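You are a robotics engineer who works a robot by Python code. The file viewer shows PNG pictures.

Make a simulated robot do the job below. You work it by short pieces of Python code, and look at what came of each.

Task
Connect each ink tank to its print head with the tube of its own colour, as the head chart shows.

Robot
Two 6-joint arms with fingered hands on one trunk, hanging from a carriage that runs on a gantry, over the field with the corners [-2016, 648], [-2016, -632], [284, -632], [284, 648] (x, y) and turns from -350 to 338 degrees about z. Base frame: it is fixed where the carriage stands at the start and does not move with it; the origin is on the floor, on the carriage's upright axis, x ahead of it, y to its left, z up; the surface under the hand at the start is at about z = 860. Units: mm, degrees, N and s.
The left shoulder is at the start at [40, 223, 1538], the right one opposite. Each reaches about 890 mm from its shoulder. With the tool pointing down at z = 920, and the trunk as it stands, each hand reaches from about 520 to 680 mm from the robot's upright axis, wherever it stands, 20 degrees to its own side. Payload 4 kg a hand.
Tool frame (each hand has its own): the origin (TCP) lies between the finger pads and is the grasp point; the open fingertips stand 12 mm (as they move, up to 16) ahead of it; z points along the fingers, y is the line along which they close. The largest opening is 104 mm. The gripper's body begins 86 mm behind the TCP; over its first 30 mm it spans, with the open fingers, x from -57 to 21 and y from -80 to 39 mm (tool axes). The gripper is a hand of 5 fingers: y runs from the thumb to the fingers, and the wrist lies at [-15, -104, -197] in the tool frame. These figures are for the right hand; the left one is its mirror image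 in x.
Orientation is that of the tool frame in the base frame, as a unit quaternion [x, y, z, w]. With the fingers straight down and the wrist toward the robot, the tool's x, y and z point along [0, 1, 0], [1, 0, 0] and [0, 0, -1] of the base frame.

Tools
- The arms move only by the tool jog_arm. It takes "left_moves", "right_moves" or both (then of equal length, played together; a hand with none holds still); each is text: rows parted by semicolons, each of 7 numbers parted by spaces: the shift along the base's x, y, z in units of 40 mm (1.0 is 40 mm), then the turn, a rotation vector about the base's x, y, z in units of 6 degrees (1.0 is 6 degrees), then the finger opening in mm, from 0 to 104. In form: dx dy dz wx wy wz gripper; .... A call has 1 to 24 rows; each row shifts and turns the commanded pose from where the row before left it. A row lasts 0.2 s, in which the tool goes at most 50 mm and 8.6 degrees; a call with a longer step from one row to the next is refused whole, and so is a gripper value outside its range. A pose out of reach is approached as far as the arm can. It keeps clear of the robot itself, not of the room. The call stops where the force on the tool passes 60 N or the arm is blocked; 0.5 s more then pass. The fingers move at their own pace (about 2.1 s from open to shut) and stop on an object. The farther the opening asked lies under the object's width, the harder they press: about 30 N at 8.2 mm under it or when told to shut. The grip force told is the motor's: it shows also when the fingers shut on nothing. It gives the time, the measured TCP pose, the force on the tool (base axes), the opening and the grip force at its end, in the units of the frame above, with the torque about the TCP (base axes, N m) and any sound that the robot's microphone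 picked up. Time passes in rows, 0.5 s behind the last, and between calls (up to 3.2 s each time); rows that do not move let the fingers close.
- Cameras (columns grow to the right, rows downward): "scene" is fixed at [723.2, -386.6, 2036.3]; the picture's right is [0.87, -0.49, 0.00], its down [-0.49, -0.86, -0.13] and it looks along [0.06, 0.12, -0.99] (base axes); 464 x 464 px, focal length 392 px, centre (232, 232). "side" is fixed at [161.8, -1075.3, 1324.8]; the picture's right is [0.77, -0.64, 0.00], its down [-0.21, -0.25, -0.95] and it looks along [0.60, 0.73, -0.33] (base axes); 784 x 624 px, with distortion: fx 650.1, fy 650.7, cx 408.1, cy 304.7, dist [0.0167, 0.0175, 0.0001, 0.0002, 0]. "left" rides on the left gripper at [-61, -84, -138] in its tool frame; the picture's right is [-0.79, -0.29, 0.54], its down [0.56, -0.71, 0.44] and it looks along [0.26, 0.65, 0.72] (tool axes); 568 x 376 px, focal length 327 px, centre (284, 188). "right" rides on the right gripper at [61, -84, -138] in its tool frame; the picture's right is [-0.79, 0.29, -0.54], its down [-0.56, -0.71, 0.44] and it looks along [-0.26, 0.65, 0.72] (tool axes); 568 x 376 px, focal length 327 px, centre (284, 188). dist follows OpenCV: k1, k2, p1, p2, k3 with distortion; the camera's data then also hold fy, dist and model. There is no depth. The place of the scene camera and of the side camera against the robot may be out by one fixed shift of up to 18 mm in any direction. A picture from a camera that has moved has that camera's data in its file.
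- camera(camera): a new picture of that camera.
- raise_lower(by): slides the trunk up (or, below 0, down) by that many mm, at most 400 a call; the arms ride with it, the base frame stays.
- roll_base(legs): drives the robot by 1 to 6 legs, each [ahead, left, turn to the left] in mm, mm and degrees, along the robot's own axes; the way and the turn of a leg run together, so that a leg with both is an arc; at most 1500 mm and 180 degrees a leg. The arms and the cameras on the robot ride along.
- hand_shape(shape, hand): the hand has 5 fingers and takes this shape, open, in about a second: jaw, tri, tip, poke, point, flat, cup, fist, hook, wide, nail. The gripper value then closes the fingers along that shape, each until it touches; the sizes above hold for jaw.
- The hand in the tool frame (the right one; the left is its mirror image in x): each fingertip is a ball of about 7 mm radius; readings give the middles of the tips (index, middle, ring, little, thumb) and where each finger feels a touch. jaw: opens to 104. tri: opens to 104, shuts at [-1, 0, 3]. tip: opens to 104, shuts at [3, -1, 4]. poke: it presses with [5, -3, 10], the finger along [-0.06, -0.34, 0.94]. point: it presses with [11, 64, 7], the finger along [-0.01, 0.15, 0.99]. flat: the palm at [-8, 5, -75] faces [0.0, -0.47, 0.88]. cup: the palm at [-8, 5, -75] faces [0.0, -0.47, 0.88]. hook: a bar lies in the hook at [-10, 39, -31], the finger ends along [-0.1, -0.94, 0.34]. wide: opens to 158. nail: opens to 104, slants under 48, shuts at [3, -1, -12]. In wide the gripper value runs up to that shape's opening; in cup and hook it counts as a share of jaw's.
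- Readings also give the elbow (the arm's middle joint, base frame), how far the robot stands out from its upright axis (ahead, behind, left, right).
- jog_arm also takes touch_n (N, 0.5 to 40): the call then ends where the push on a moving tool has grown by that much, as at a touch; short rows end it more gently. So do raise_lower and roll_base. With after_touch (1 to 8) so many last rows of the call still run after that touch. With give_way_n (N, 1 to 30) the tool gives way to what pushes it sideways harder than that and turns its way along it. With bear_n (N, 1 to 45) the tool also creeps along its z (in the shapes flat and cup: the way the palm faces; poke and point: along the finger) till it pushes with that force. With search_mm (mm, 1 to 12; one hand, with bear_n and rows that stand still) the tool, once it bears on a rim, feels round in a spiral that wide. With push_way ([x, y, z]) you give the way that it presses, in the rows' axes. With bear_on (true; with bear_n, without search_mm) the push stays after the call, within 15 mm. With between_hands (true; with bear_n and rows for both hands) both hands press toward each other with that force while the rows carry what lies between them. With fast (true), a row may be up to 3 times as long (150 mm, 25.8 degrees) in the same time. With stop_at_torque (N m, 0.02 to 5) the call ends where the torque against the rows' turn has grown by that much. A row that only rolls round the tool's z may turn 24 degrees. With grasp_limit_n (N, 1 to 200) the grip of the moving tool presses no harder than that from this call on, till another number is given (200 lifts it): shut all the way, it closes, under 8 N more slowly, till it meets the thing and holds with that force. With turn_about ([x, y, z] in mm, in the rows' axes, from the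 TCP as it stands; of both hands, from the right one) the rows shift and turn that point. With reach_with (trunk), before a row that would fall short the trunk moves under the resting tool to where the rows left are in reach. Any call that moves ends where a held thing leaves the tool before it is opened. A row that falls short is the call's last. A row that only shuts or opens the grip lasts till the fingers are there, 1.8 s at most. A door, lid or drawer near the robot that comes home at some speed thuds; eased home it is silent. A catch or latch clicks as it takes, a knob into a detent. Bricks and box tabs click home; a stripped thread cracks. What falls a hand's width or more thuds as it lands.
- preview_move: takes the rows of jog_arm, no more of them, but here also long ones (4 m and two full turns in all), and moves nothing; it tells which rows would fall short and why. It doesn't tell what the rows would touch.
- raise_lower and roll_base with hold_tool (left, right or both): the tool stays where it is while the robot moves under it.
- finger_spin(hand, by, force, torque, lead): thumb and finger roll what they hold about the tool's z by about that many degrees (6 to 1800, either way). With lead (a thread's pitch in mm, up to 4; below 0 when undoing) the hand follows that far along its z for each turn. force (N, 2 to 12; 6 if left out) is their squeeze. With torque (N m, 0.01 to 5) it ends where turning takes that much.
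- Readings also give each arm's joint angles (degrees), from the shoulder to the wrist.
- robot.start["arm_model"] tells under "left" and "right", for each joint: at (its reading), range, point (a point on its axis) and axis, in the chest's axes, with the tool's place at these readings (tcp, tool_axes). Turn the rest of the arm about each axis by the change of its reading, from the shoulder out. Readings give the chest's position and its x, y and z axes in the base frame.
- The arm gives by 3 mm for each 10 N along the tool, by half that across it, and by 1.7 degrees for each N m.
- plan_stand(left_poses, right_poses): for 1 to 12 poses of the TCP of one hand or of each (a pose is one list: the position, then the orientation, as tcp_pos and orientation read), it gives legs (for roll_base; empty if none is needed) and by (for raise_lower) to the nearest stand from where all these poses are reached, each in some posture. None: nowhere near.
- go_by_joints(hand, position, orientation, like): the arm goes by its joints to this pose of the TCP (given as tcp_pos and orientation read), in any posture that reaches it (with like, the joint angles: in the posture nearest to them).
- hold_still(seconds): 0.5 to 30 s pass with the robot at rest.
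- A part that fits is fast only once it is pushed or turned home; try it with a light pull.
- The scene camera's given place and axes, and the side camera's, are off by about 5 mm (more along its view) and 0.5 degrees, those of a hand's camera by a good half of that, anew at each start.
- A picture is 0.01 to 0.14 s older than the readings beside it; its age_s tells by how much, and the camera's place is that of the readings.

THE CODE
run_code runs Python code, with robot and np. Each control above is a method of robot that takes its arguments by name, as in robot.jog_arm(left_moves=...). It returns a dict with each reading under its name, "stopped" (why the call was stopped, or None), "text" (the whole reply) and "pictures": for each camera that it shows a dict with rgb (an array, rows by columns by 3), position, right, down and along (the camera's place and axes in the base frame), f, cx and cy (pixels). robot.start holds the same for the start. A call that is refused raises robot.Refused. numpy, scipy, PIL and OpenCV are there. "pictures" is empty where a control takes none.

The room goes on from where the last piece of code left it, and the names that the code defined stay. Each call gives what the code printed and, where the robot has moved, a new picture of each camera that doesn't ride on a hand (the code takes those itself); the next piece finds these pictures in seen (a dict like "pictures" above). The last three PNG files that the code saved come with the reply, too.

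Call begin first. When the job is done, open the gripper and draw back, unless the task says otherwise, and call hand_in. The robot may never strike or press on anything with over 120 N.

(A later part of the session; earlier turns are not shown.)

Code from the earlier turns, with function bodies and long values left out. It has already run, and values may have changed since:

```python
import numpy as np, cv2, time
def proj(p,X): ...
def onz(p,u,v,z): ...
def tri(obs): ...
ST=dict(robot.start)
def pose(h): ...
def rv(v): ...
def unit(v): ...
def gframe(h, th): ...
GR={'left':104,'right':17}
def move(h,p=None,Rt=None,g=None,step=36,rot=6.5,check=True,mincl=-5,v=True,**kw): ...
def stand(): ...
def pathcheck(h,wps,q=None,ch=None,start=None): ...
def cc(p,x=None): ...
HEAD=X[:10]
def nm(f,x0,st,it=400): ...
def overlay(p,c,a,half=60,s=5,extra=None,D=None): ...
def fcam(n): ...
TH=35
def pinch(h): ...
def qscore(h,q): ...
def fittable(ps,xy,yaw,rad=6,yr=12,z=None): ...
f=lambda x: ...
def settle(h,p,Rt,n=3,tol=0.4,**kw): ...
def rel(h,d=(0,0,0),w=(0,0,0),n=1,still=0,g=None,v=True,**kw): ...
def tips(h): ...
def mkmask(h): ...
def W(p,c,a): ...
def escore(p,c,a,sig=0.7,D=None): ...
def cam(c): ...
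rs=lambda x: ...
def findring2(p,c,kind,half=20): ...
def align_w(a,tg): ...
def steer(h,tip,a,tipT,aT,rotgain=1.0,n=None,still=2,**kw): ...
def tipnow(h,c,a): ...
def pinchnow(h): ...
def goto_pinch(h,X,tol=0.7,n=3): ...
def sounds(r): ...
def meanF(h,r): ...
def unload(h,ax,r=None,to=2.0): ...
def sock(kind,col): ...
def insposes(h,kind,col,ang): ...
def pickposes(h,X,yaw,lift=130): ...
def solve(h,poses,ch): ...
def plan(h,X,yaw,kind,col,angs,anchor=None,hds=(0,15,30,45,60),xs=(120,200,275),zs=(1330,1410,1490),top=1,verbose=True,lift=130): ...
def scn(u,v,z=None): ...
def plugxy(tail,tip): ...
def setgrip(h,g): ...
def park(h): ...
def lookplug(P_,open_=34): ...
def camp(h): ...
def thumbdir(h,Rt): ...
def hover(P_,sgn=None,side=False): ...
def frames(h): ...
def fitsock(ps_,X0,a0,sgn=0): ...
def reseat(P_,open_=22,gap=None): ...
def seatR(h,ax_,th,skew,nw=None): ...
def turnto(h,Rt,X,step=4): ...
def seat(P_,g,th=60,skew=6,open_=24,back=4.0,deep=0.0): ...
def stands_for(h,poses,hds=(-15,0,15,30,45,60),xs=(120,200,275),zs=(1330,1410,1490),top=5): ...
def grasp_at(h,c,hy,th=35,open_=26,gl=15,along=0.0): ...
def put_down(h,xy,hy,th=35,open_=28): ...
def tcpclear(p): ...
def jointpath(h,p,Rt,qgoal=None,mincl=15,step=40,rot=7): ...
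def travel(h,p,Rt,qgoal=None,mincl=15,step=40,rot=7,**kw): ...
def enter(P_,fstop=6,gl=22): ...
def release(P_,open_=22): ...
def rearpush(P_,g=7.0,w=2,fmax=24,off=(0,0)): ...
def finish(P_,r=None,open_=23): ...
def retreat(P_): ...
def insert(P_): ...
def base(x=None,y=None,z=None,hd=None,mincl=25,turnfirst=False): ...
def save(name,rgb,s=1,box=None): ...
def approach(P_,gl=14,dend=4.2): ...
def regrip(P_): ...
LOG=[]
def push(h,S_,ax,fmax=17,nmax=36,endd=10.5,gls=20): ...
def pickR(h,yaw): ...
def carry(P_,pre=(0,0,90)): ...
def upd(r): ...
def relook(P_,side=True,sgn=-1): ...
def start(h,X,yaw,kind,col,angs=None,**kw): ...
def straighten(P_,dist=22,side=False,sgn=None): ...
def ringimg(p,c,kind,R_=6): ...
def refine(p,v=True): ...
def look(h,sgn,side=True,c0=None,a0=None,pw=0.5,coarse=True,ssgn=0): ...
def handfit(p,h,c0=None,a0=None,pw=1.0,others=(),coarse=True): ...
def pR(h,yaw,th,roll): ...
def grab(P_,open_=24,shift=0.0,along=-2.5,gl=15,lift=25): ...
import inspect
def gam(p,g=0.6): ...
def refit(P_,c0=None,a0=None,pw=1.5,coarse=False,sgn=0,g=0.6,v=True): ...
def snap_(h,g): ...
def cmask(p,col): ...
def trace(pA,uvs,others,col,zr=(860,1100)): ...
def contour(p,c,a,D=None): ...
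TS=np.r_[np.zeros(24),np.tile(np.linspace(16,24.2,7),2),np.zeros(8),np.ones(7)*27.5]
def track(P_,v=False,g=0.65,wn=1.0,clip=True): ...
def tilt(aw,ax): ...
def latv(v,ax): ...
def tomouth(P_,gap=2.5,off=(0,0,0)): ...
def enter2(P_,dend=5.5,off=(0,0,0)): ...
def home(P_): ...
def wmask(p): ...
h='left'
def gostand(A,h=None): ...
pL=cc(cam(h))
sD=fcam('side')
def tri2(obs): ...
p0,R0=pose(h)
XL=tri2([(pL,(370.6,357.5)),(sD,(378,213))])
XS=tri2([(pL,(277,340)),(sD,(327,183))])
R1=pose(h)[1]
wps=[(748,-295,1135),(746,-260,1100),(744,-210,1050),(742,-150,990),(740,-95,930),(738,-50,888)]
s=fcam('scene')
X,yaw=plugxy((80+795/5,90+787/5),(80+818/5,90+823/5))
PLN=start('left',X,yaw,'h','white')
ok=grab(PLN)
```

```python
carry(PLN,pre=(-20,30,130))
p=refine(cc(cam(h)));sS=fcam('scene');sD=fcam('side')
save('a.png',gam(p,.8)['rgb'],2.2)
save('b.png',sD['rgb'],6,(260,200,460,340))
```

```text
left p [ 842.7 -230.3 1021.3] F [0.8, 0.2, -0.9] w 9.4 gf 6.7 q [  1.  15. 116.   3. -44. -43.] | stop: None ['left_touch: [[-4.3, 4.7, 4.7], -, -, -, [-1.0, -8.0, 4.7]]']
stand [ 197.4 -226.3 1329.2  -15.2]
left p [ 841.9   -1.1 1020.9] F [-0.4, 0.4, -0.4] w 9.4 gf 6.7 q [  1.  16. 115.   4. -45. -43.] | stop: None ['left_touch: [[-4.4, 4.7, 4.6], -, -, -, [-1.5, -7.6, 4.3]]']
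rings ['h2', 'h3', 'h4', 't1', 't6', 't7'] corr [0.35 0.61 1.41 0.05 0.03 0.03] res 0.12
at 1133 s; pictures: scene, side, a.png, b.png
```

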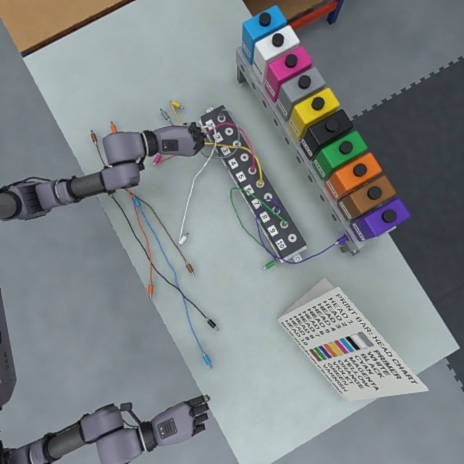

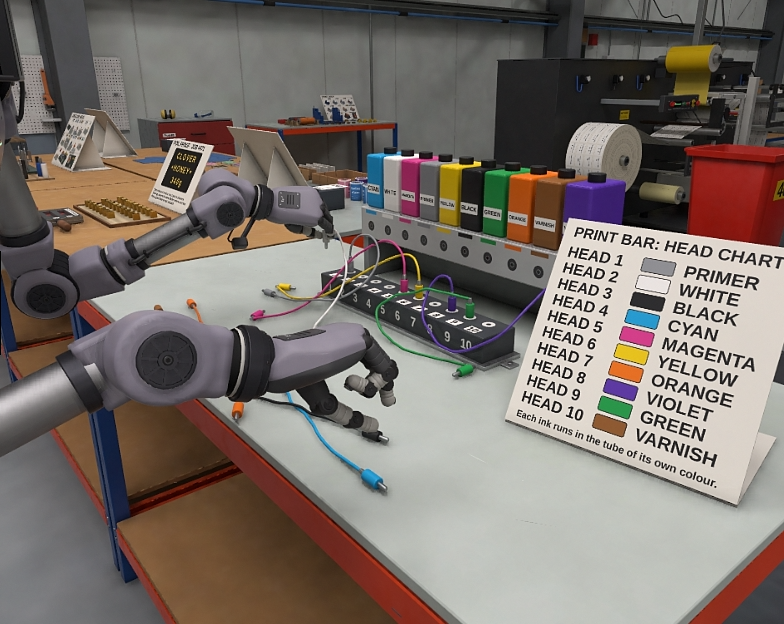

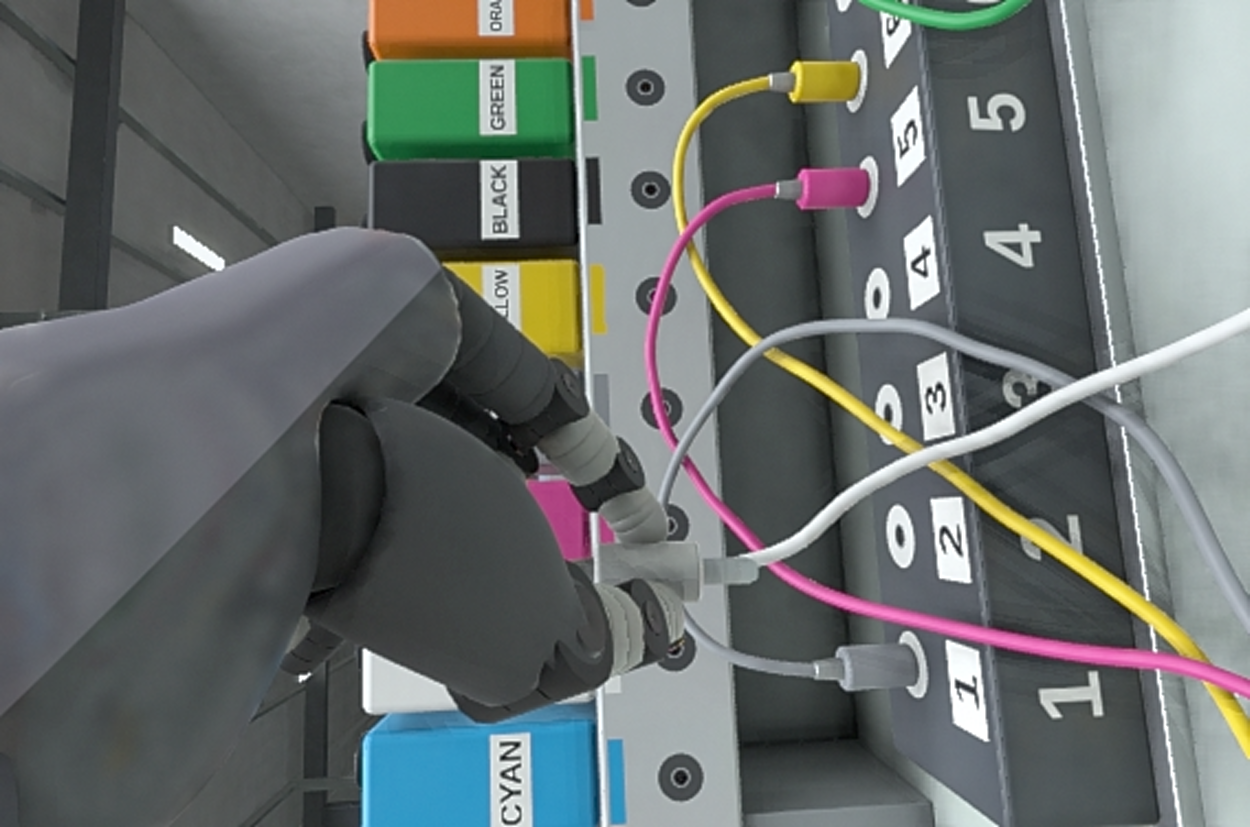

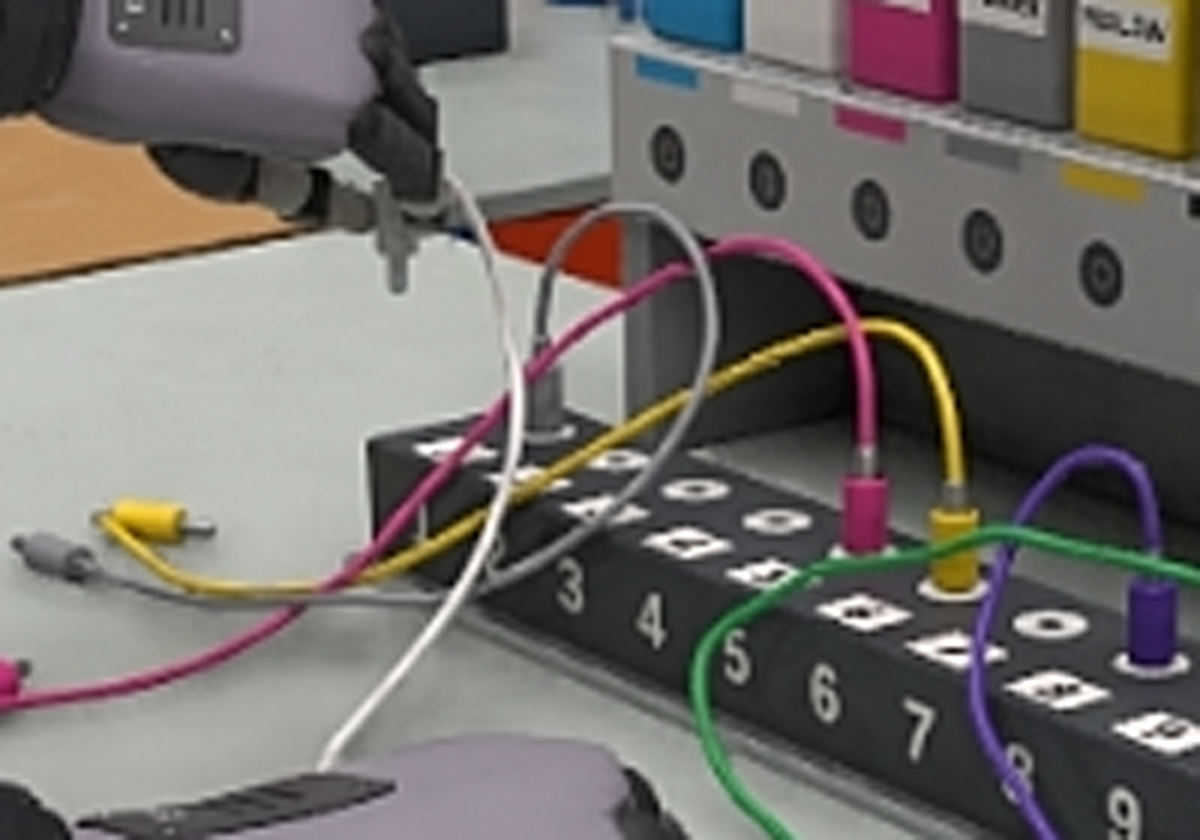

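```python
IP=insposes(h,'h','white',PLN['ang'])
move(h,IP[1][0]+[-65,-4,6],IP[1][1],step=12,mincl=-10,v=False)
hover(PLN)
```

```text
left p [931.9  -1.7 978. ] F [-0.08, -0.04, -0.05] w 8.4 gf 7.6 q [ 14.  14.  91.   7. -34. -50.] | stop: None ['left_touch: [[-4.6, 5.1, 5.6], -, -, -, [0.8, -8.2, 5.4]]']
rings ['h3', 'h4'] corr [0.63 0.28 1.26 0.02 0.01 0.03] res 0.020000000000000004
handfit c(a,b,n)=[ 0.26 -0.1   3.6 ] ang(b,n)=[8.45 1.2 ] tip=[27.65  3.99  4.18] s=0.215
tip-socket [ 2.1   5.9  29.99] axis [-0.05  0.14 -0.99]
at 1137 s; pictures: scene, side, a.png
```

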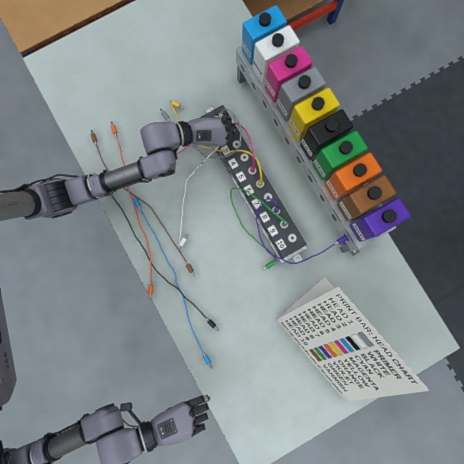

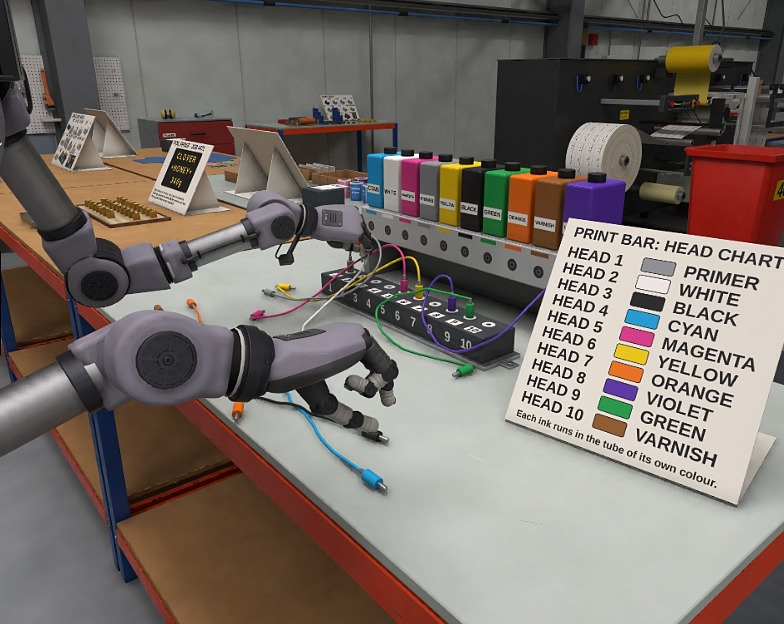

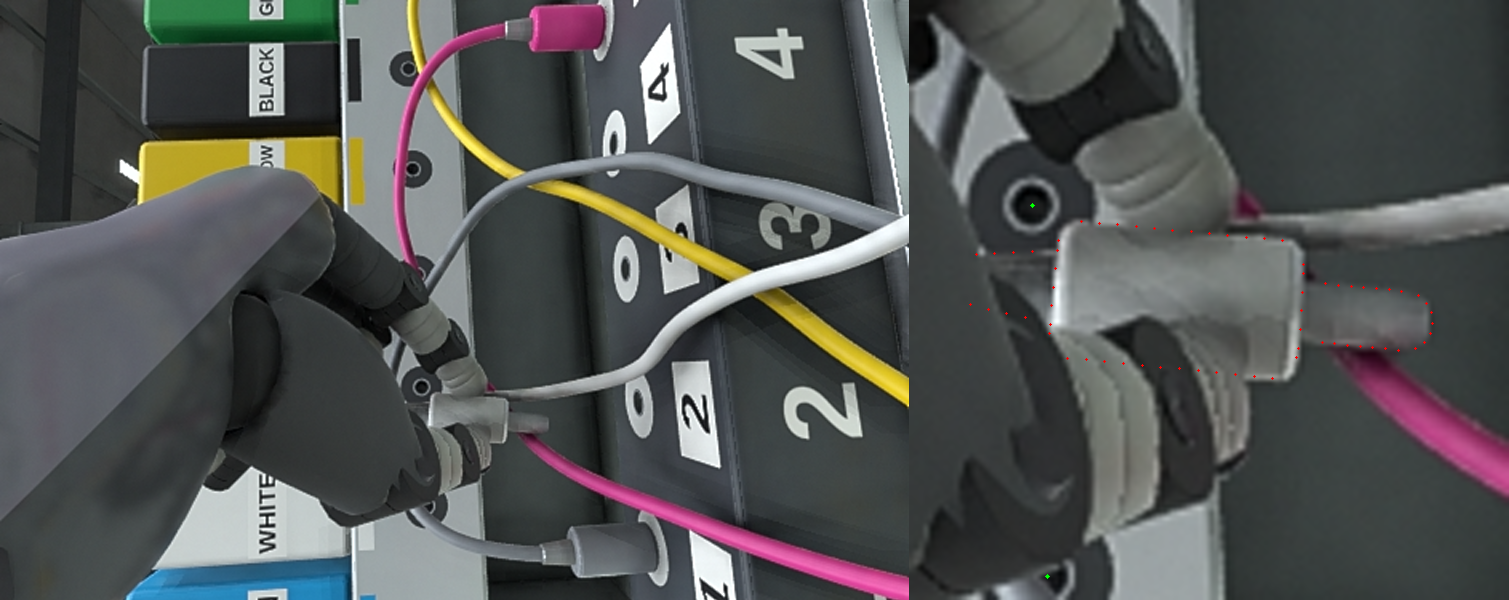

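```python
L=tomouth(PLN)
sD=fcam('side')
save('a.png',np.hstack([cv2.resize(L['p']['rgb'][120:376,200:520],None,fx=2.35,fy=2.35,interpolation=cv2.INTER_CUBIC)[:600],overlay(L['p'],L['cw'],L['aw'],50,6,extra=HEAD)]))
save('b.png',overlay(gam(sD),L['cw'],L['aw'],40,10,extra=HEAD))
print(ST['left_fingertips'][0],ST['left_fingertips'][4])
```

```text
track dx [-0.18 -0.01  0.09 -0.01  1.02] s 0.3 tip-S [ 1.6  -1.37 12.07] [ 0.01  0.04 -1.  ]
mouth: ball off [ 2.37 -4.03  0.  ] gap 6.9 axis [ 0.07 -0.09 -0.99] tilt 6.7 s 0.2
[-5.9, 9.0, 3.7] [1.9, -12.1, 2.8]
at 1145 s; pictures: scene, side, a.png, b.png
```

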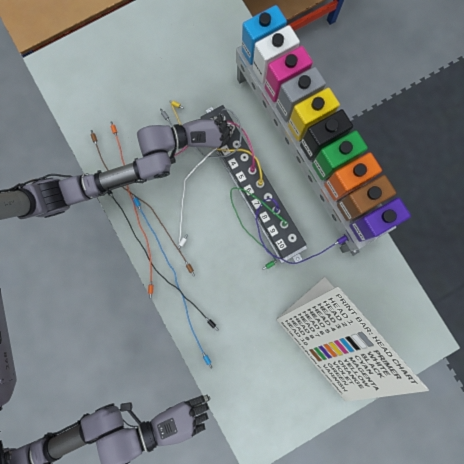

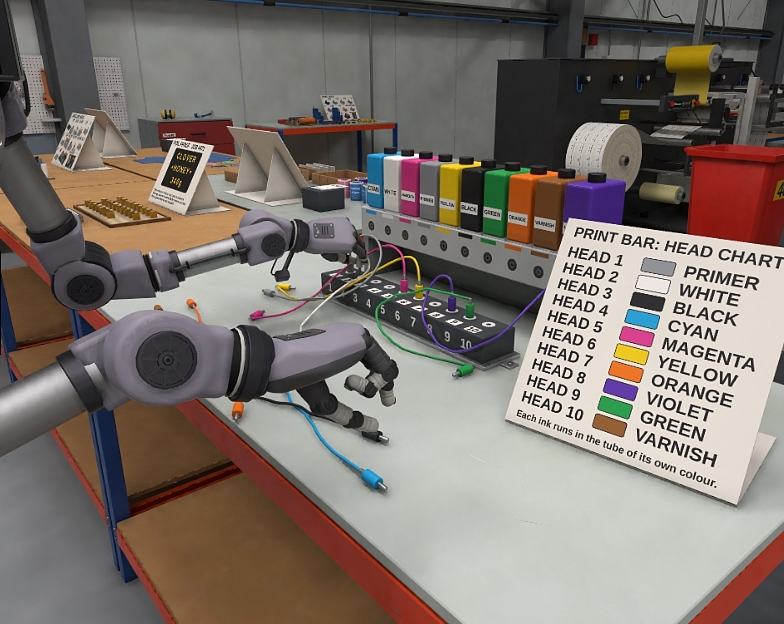

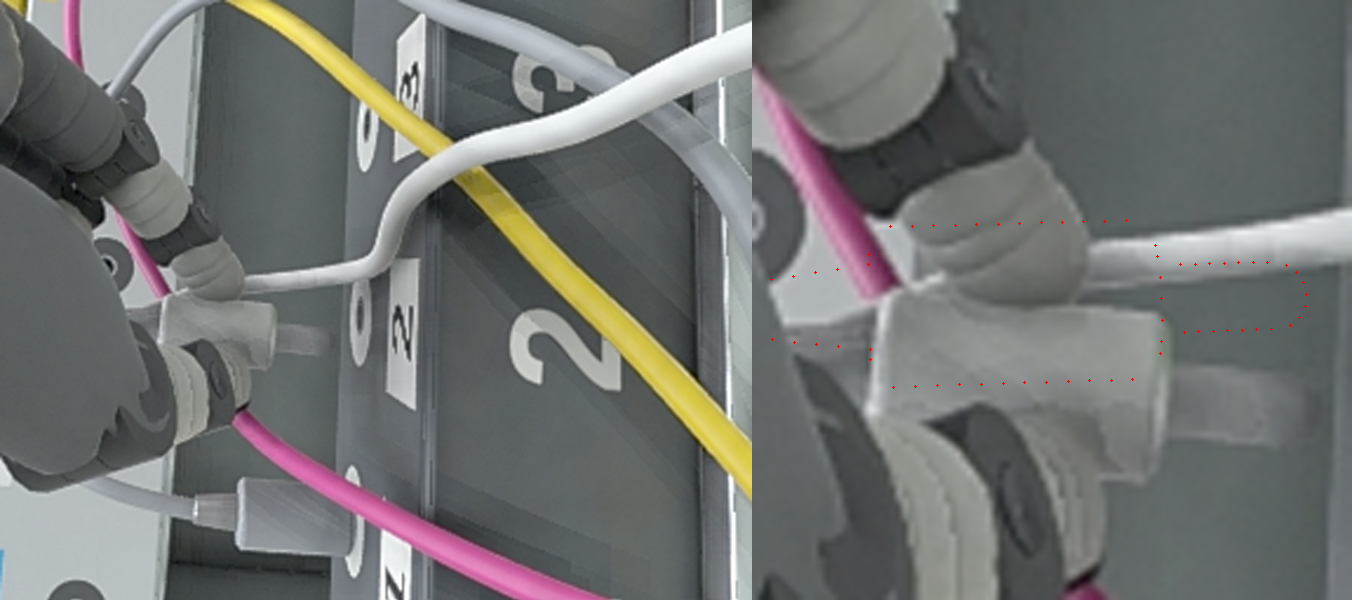

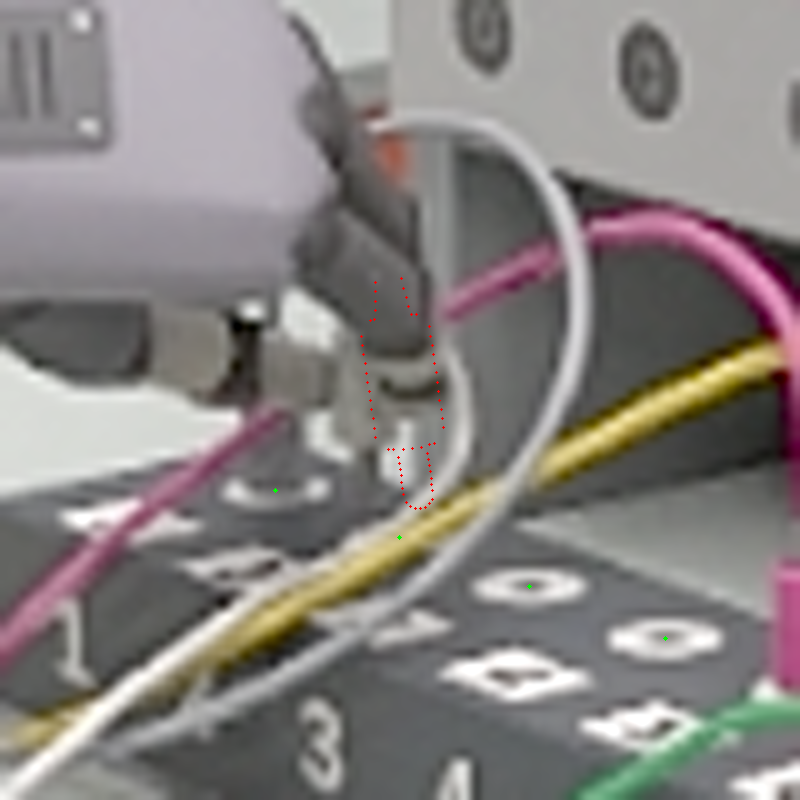

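```python
def track(P_,v=False,g=0.65,wn=1.0,clip=True,wb=1.0):
    h=P_['h'];S_,ax_=sock(P_['kind'],P_['col']);p=gam(refine(cc(cam(h)),False),g);p['sgn']=0;p['k']=22;p['mask']=mkmask(h)
    c0,a0=P_['c'],P_['a'];A_,N_=gframe(h,TH);Bb=np.cross(N_,A_);n_=unit(N_-a0*(a0@N_));b_=np.cross(n_,a0);B=np.c_[a0,b_,n_]
    cw,aw=W(p,c0,a0);cr,ar=P_.get('ref',(c0,a0))
    if clip: p['wclip']=((cw[None]+TS[:,None]*aw-S_)@ax_<-1.0).astype(float)
    def pos(x): return c0+B@x[:3],unit(a0+np.radians(x[3])*b_+np.radians(x[4])*n_)
    def f(x,sig=0.7):
        c,a=pos(x);db=(c-cr)@Bb
        return -escore(p,p['tp']+p['tR']@c,p['tR']@a,sig)+wn*0.02*(((c-cr)@N_/1.5)**2+(np.degrees((a-ar)@N_)/4)**2)+0.0006*((x[0]/2)**2+(x[3]/6)**2)+wb*0.012*(db/2)**2
    C=[np.array([i,j,0,k,0.]) for i in (-4.5,-3,-1.5,0,1.5) for j in (-2.4,-1.6,-.8,0,.8,1.6,2.4) for k in np.arange(-12,12.1,3)]
    s=[f(x,1.2) for x in C];best=None
    for x in [np.zeros(5)]+[C[i] for i in np.argsort(s)[:3]]:
        r=nm(f,x,[.5,.5,.5,1.5,1.5],400)
        if best is None or r.fun<best.fun: best=r
    c,a=pos(best.x);P_['c'],P_['a']=c,a;cw,aw=W(p,c,a)
    L_=P_['L']=dict(c=c,a=a,cw=cw,aw=aw,tip=cw+aw*27.7,ball=cw+aw*24.6,p=p,x=best.x,s=-best.fun,im=overlay(p,cw,aw,50,3,extra=S_[None]))
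    if v: print('track dx',best.x,'s',round(-best.fun,2),'tip-S',L_['tip']-S_,aw)
    return L_
a_,n_=gframe(h,TH);b_=np.cross(n_,a_);B=np.c_[a_,b_,n_]
PLN['c']=pinch(h)+B@[0.2,-0.1,3.6];PLN['a']=unit(B@[1,np.tan(np.radians(8.4)),np.tan(np.radians(1.5))]);PLN['ref']=(PLN['c'],PLN['a'])
L=track(PLN,True)
save('a.png',overlay(L['p'],L['cw'],L['aw'],60,6,extra=HEAD))
```

```text
track dx [ 0.11  0.13  0.07  0.64 -0.84] s 0.26 tip-S [-3.95  6.    5.63] [-0.02  0.03 -1.  ]
at 1145 s; pictures: a.png
```

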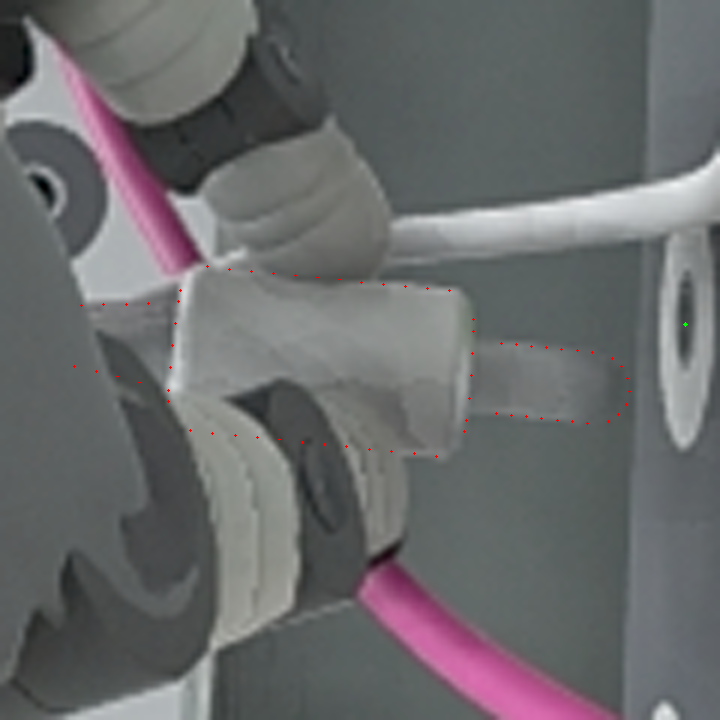

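```python
L=tomouth(PLN)
sD=fcam('side')
save('a.png',np.hstack([overlay(L['p'],L['cw'],L['aw'],60,6,extra=HEAD),overlay(gam(sD),L['cw'],L['aw'],36,10,extra=HEAD)]))
```

```text
mouth: ball off [1.94 0.42 0.  ] gap 3.5 axis [ 0.01  0.03 -1.  ] tilt 2.0 s 0.27
at 1151 s; pictures: scene, side, a.png
```

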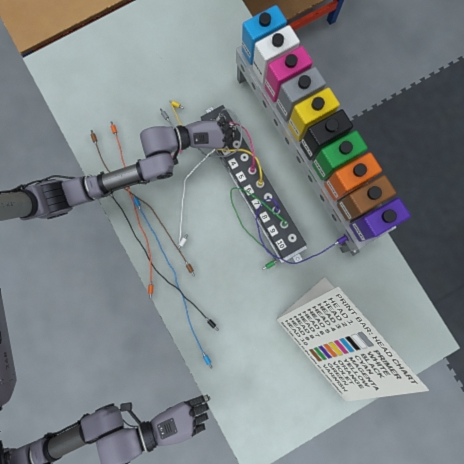

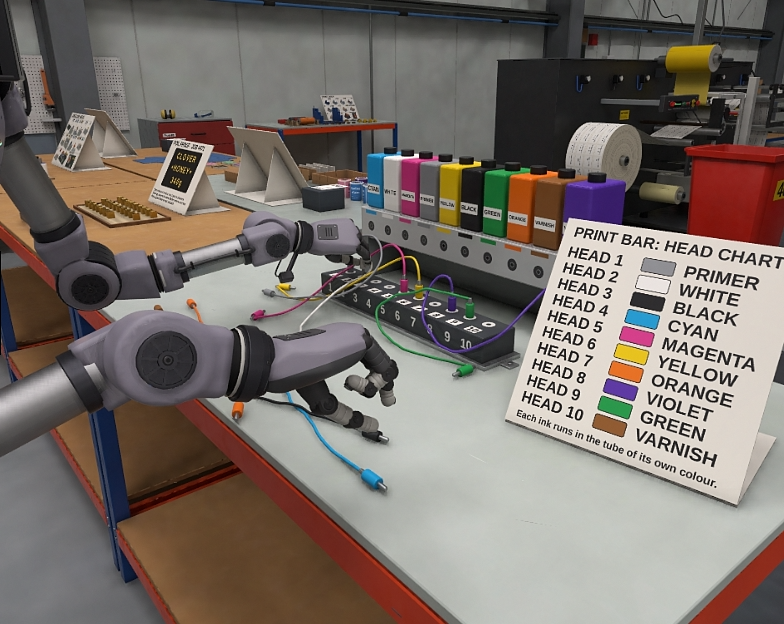

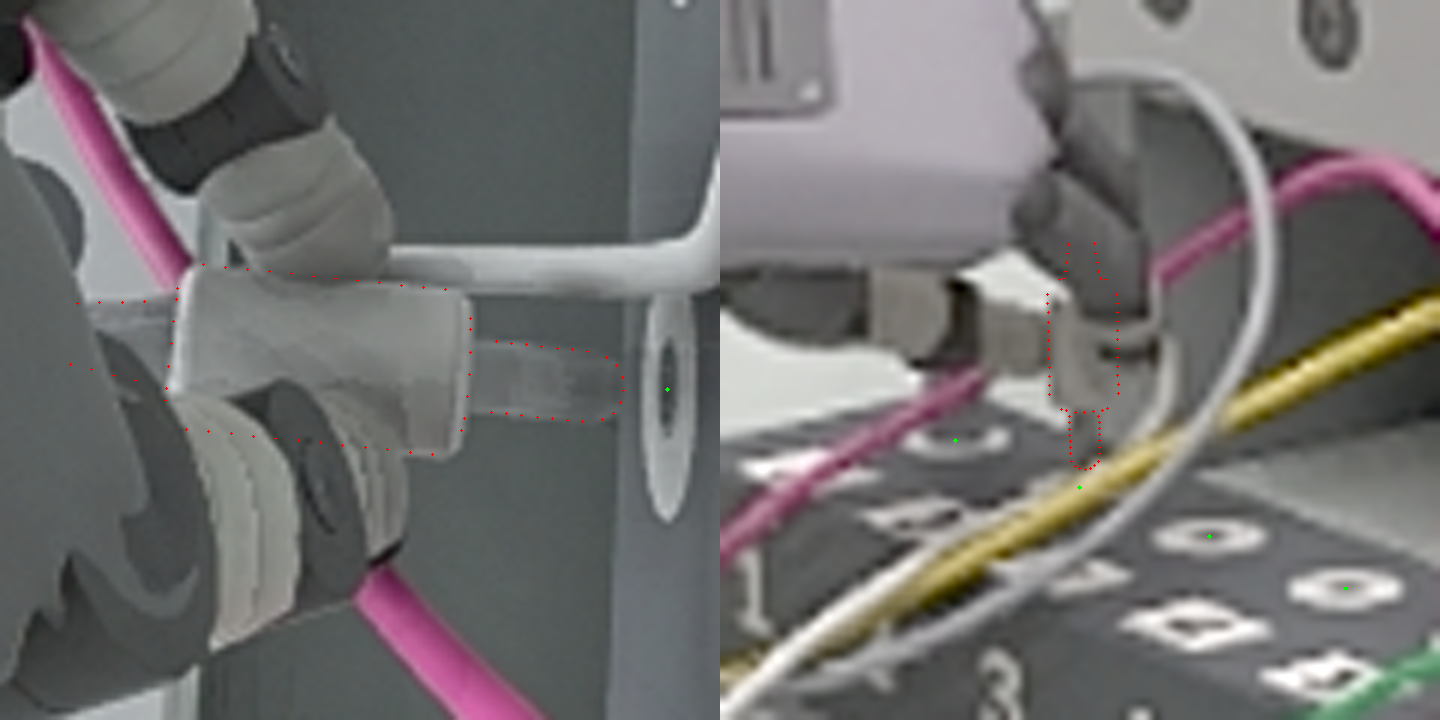

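```python
rel(h,(-1.4,-0.3,0),still=3,v=False);L=track(PLN,True,wn=3);PLN['ims']=[L['im']]
ok=enter2(PLN)
```

```text
track dx [ 0.32  0.06  0.02  0.69 -1.21] s 0.26 tip-S [-1.23  0.1   2.97] [-0.01  0.03 -1.  ]
[-2.0 0.1 l[0.3 0.1] t2] [-1.4 0.2 l[0.4 0.4] t11] [0.1 0.2 l[0.3 0.1] t9] [1.0 -0.2 l[0.2 0. ] t11] [2.4 0.8 l[ 0.5 -0.2] t2] [3.1 1.0 l[ 0.3 -0.3] t3] [3.8 1.7 l[ 0.  -0.3] t3] [4.7 2.5 l[-0.2 -0.4] t3] [5.0 4.2 l[-0.5 -1.1] t1] [5.0 3.8 l[-0.2 -1. ] t1] [4.9 4.9 l[-0.9 -1.5] t1] entered ball [-0.95  0.26 -1.82] axis [ 0.   -0.01 -1.  ] [-0.94 -1.48  4.86]
at 1166 s; pictures: scene, side, b.png
```

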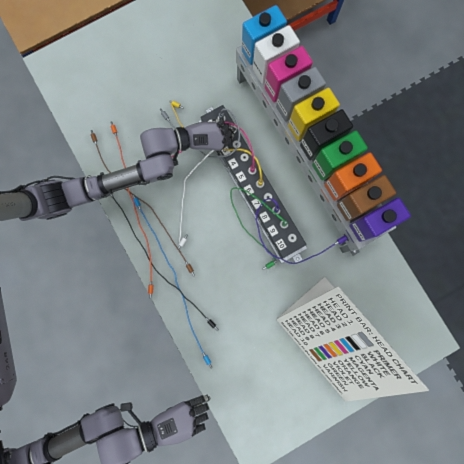

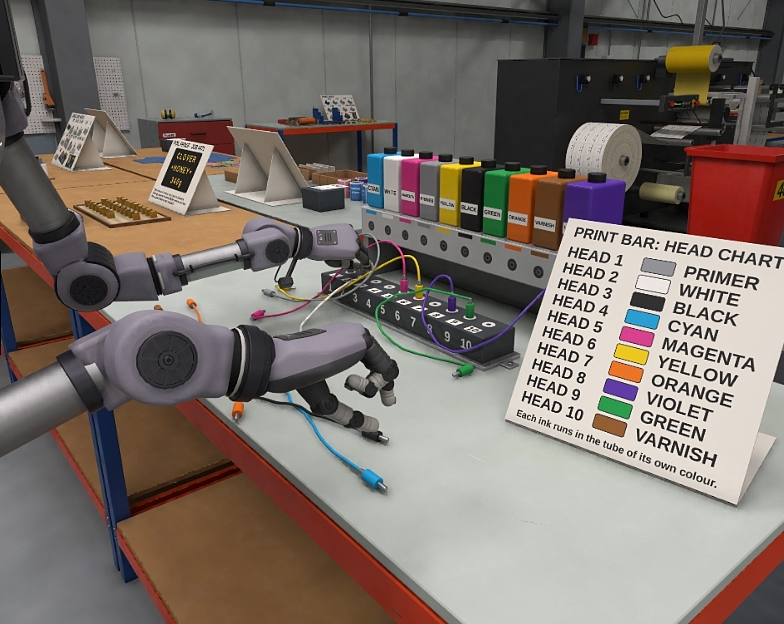

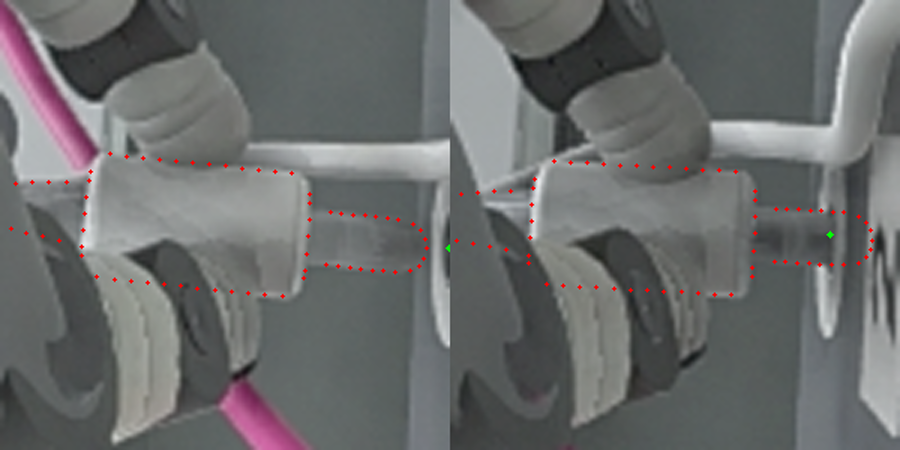

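```python
home(PLN);print(LOG[-1])
```

```text
17 steps [11.5 9.1N e(2.2,-8.0) F(-2.8,-3.3) u(-0.02,-0.05) w5.4 g25 s3.0] [11.1 9.9N e(3.3,-8.5) F(-2.1,-3.0) u(-0.03,-0.03) w5.7 g24 s4.2] [11.0 10.9N e(3.1,-8.6) F(-1.4,-3.8) u(0.05,-0.04) w5.2 g25 s4.2]
NO SNAP
['[20.6 7.7N e(0.2,-2.8) F(0.3,-2.4) u(-0.01,-0.02) w6.9 g18 s-0.3]', '[19.7 8.5N e(-0.6,-2.8) F(0.1,-3.1) u(0.06,-0.06) w6.6 g22 s1.5]', '[19.4 8.7N e(-0.7,-3.3) F(-0.1,-2.0) u(-0.01,-0.03) w6.5 g23 s1.5]', '[19.4 8.8N e(-0.5,-3.2) F(-0.2,-2.5) u(0.03,-0.05) w6.3 g24 s1.5]', '[17.2 6.5N e(0.8,-5.5) F(-1.0,-2.2) u(-0.02,-0.04) w6.3 g24 s1.5]', '[17.6 8.8N e(1.5,-5.0) F(-0.1,-2.8) u(0.02,0.00) w6.3 g20 s-0.2]', '[17.1 9.6N e(0.5,-5.2) F(0.2,-2.9) u(0.02,-0.05) w6.3 g24 s-0.2]', '[17.1 9.8N e(0.5,-5.4) F(-0.1,-3.2) u(-0.00,-0.02) w6.1 g25 s-0.7]', '[17.0 10.5N e(0.6,-5.4) F(-0.4,-3.8) u(0.00,-0.04) w6.1 g25 s-0.7]', '[12.9 8.9N e(0.2,-7.7) F(-0.5,-4.6) u(0.12,-0.02) w6.0 g26 s5.8]', '[12.1 6.8N e(1.2,-8.2) F(-2.7,-4.8) u(0.07,-0.04) w5.9 g24 s4.9]', '[12.2 7.7N e(2.0,-8.3) F(-2.9,-3.8) u(0.02,-0.01) w5.5 g21 s5.0]', '[12.5 9.9N e(3.4,-8.0) F(-1.8,-4.4) u(-0.00,-0.05) w5.9 g22 s3.1]', '[11.7 9.7N e(1.8,-7.9) F(-2.5,-3.9) u(0.05,-0.06) w5.4 g26 s2.7]', '[11.5 9.1N e(2.2,-8.0) F(-2.8,-3.3) u(-0.02,-0.05) w5.4 g25 s3.0]', '[11.1 9.9N e(3.3,-8.5) F(-2.1,-3.0) u(-0.03,-0.03) w5.7 g24 s4.2]', '[11.0 10.9N e(3.1,-8.6) F(-1.4,-3.8) u(0.05,-0.04) w5.2 g25 s4.2]']
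at 1182 s; pictures: scene, side, c.png
```

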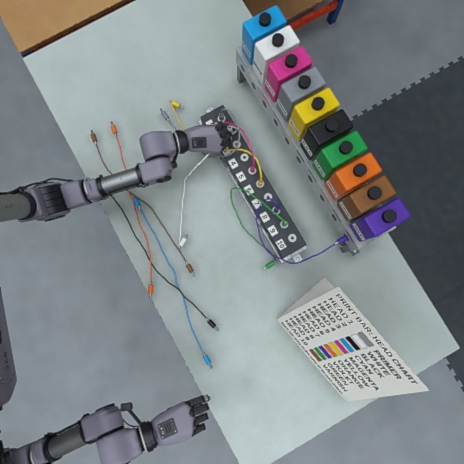

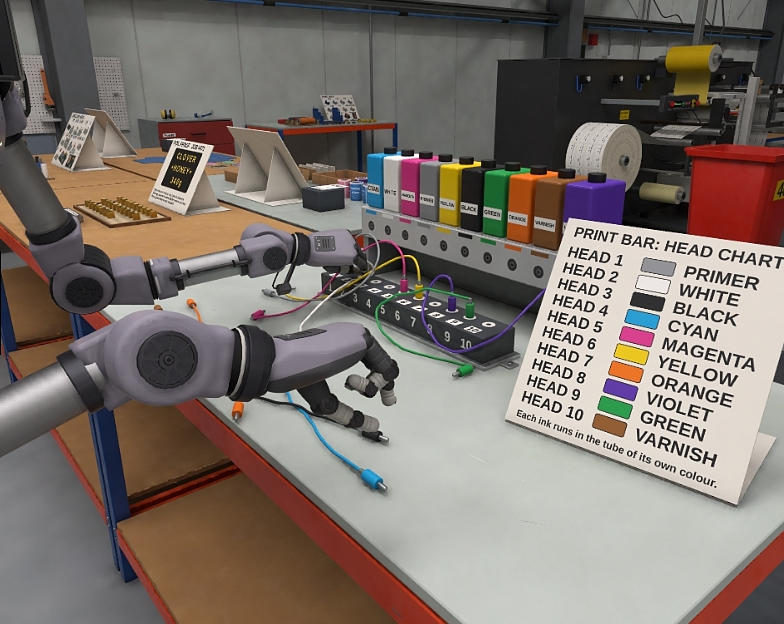

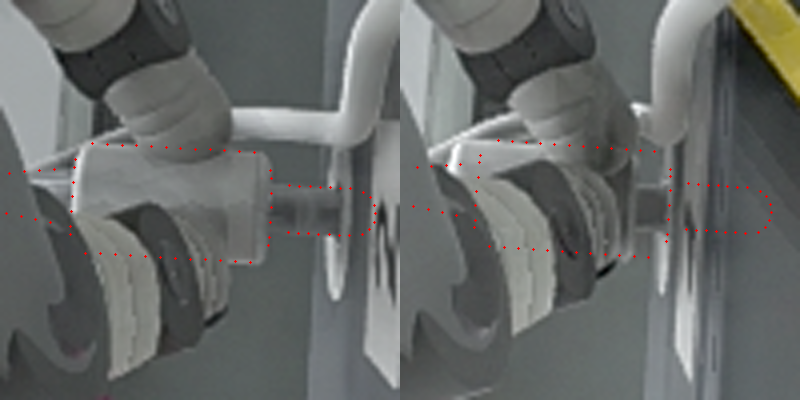

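```python
cw,aw,g=release(PLN,24)
nw,td=frames(h)
rel(h,[0,0,9]-nw*3,n=2,still=2)
p=gam(refine(cc(cam(h))));cw,aw,g=fitsock([p],*sock('h','white'))
sD=fcam('side')
save('a.png',np.hstack([overlay(p,cw,aw,72,5,extra=HEAD),overlay(gam(sD),cw,aw,36,10,extra=HEAD)]))
```

```text
left p [916.   -2.9 929. ] F [-4.71, -3.33, 5.52] w 2.2 gf 17.1 q [ 10.  13.  87.  10. -21. -48.] | stop: stopped in row 4 (left hand): the held thing left the tool; the commanded pose is now the measured one ['stopped in row 4 (left hand): the held thing left the tool; the commanded pose is now the measured one']
unloaded [-1.94  0.61  0.37]
gap,tilt,off [ 4.54 -1.38 -1.14  0.07 -0.47] s 0.42
left p [914.9  -5.5 939.2] F [0.3, -0.24, 0.38] w 25.4 gf 0.1 q [ 10.  13.  89.   9. -22. -47.] | stop: None []
rings ['h4'] corr [ 0.42  1.07  0.04  0.   -0.    0.01] res 0.020000000000000004
gap,tilt,off [ 4.93  2.19  0.47 -0.42  0.09] s 0.53
at 1190 s; pictures: scene, side, a.png
```

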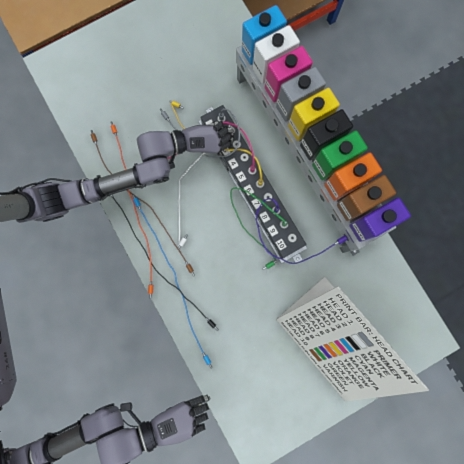

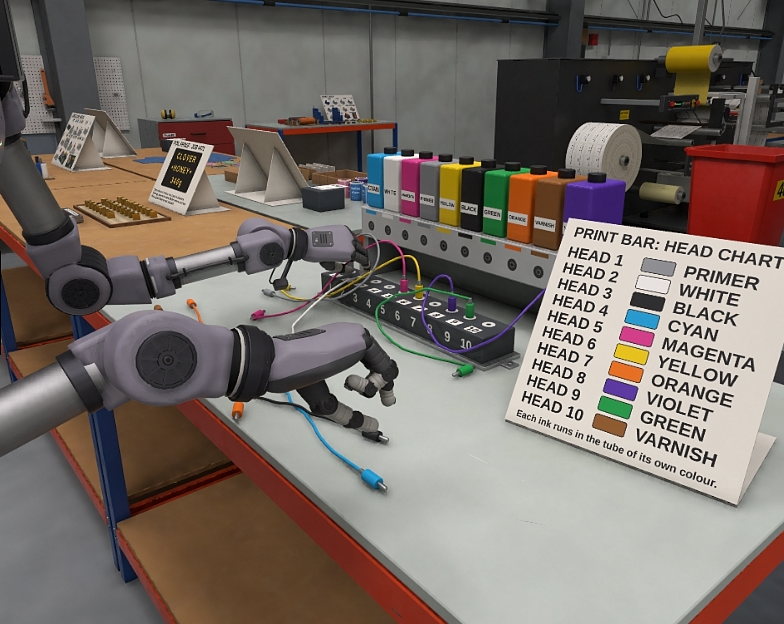

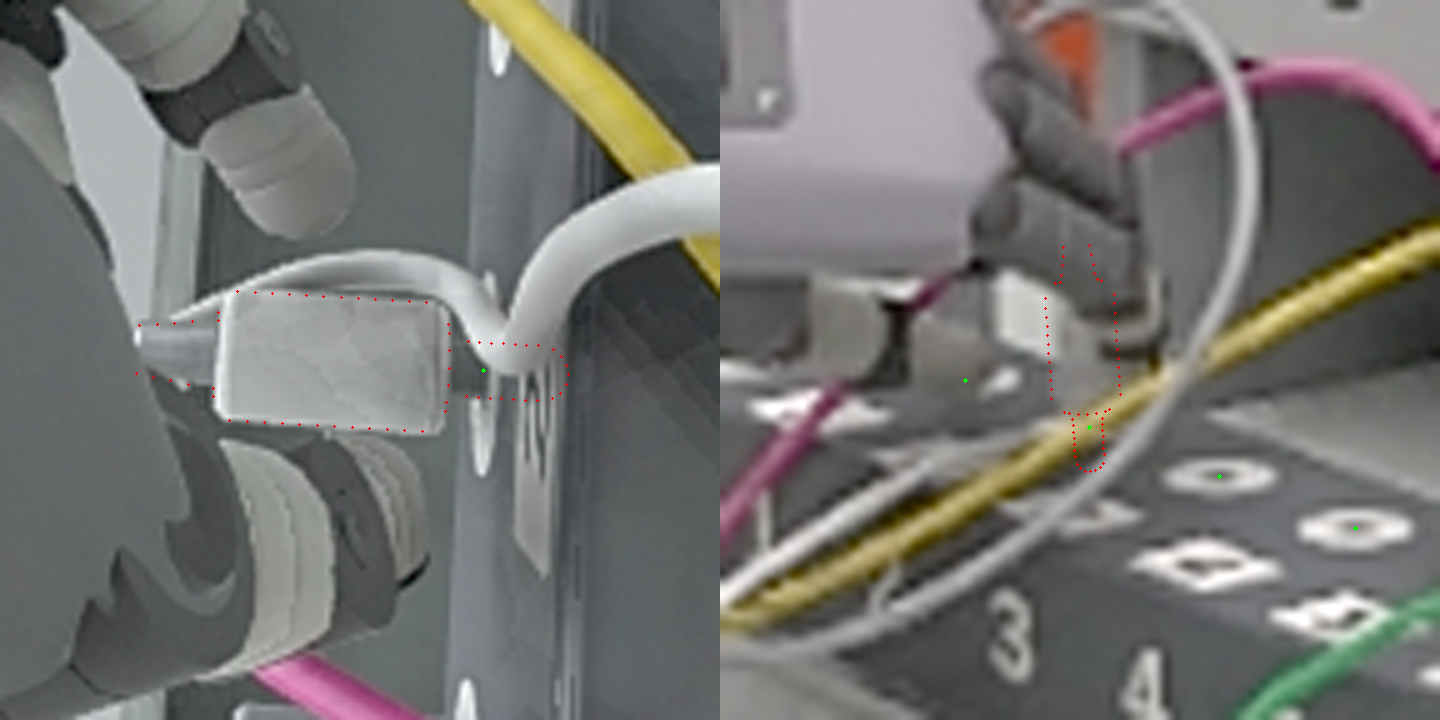

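```python
retreat(PLN)
p1=gam(refine(cc(cam(h))),.75)
rel(h,(-20,-40,50),n=4,still=2)
p2=gam(refine(cc(cam(h))),.75)
S_,ax_=sock('h','white')
def crop(p,X,half=45,s=7):
    m=proj(p,X);u0,v0=int(m[0])-half,int(m[1])-half
    im=cv2.copyMakeBorder(p['rgb'],400,400,400,400,cv2.BORDER_CONSTANT)[v0+400:v0+400+2*half,u0+400:u0+400+2*half]
    return cv2.resize(im,None,fx=s,fy=s,interpolation=cv2.INTER_CUBIC)
sD=fcam('side')
save('a.png',np.hstack([crop(p1,S_+[0,0,12]),crop(p2,S_+[0,0,12]),crop(gam(sD),S_+[0,0,12],35,9)]))
```

```text
left p [811.3 -30.8 991.8] F [-0.2, -1.0, -0.2] w 24.7 gf 0.0 q [ -5.   9. 116.  -1. -34. -41.] | stop: None []
rings ['h3', 'h4', 'h7', 't7', 't8'] corr [-0.33  1.16 -0.02  0.04  0.08  0.  ] res 0.12
left p [ 790.4  -69.5 1041.3] F [-0.21, -0.03, -0.09] w 24.7 gf 0.1 q [ -2.  -2. 125.  -3. -46. -50.] | stop: None []
rings ['h3', 'h4', 'h7', 't5', 't6', 't7', 't8', 't9'] corr [-0.21  0.49  0.1  -0.    0.09 -0.07] res 0.16000000000000003
at 1193 s; pictures: scene, side, a.png
```

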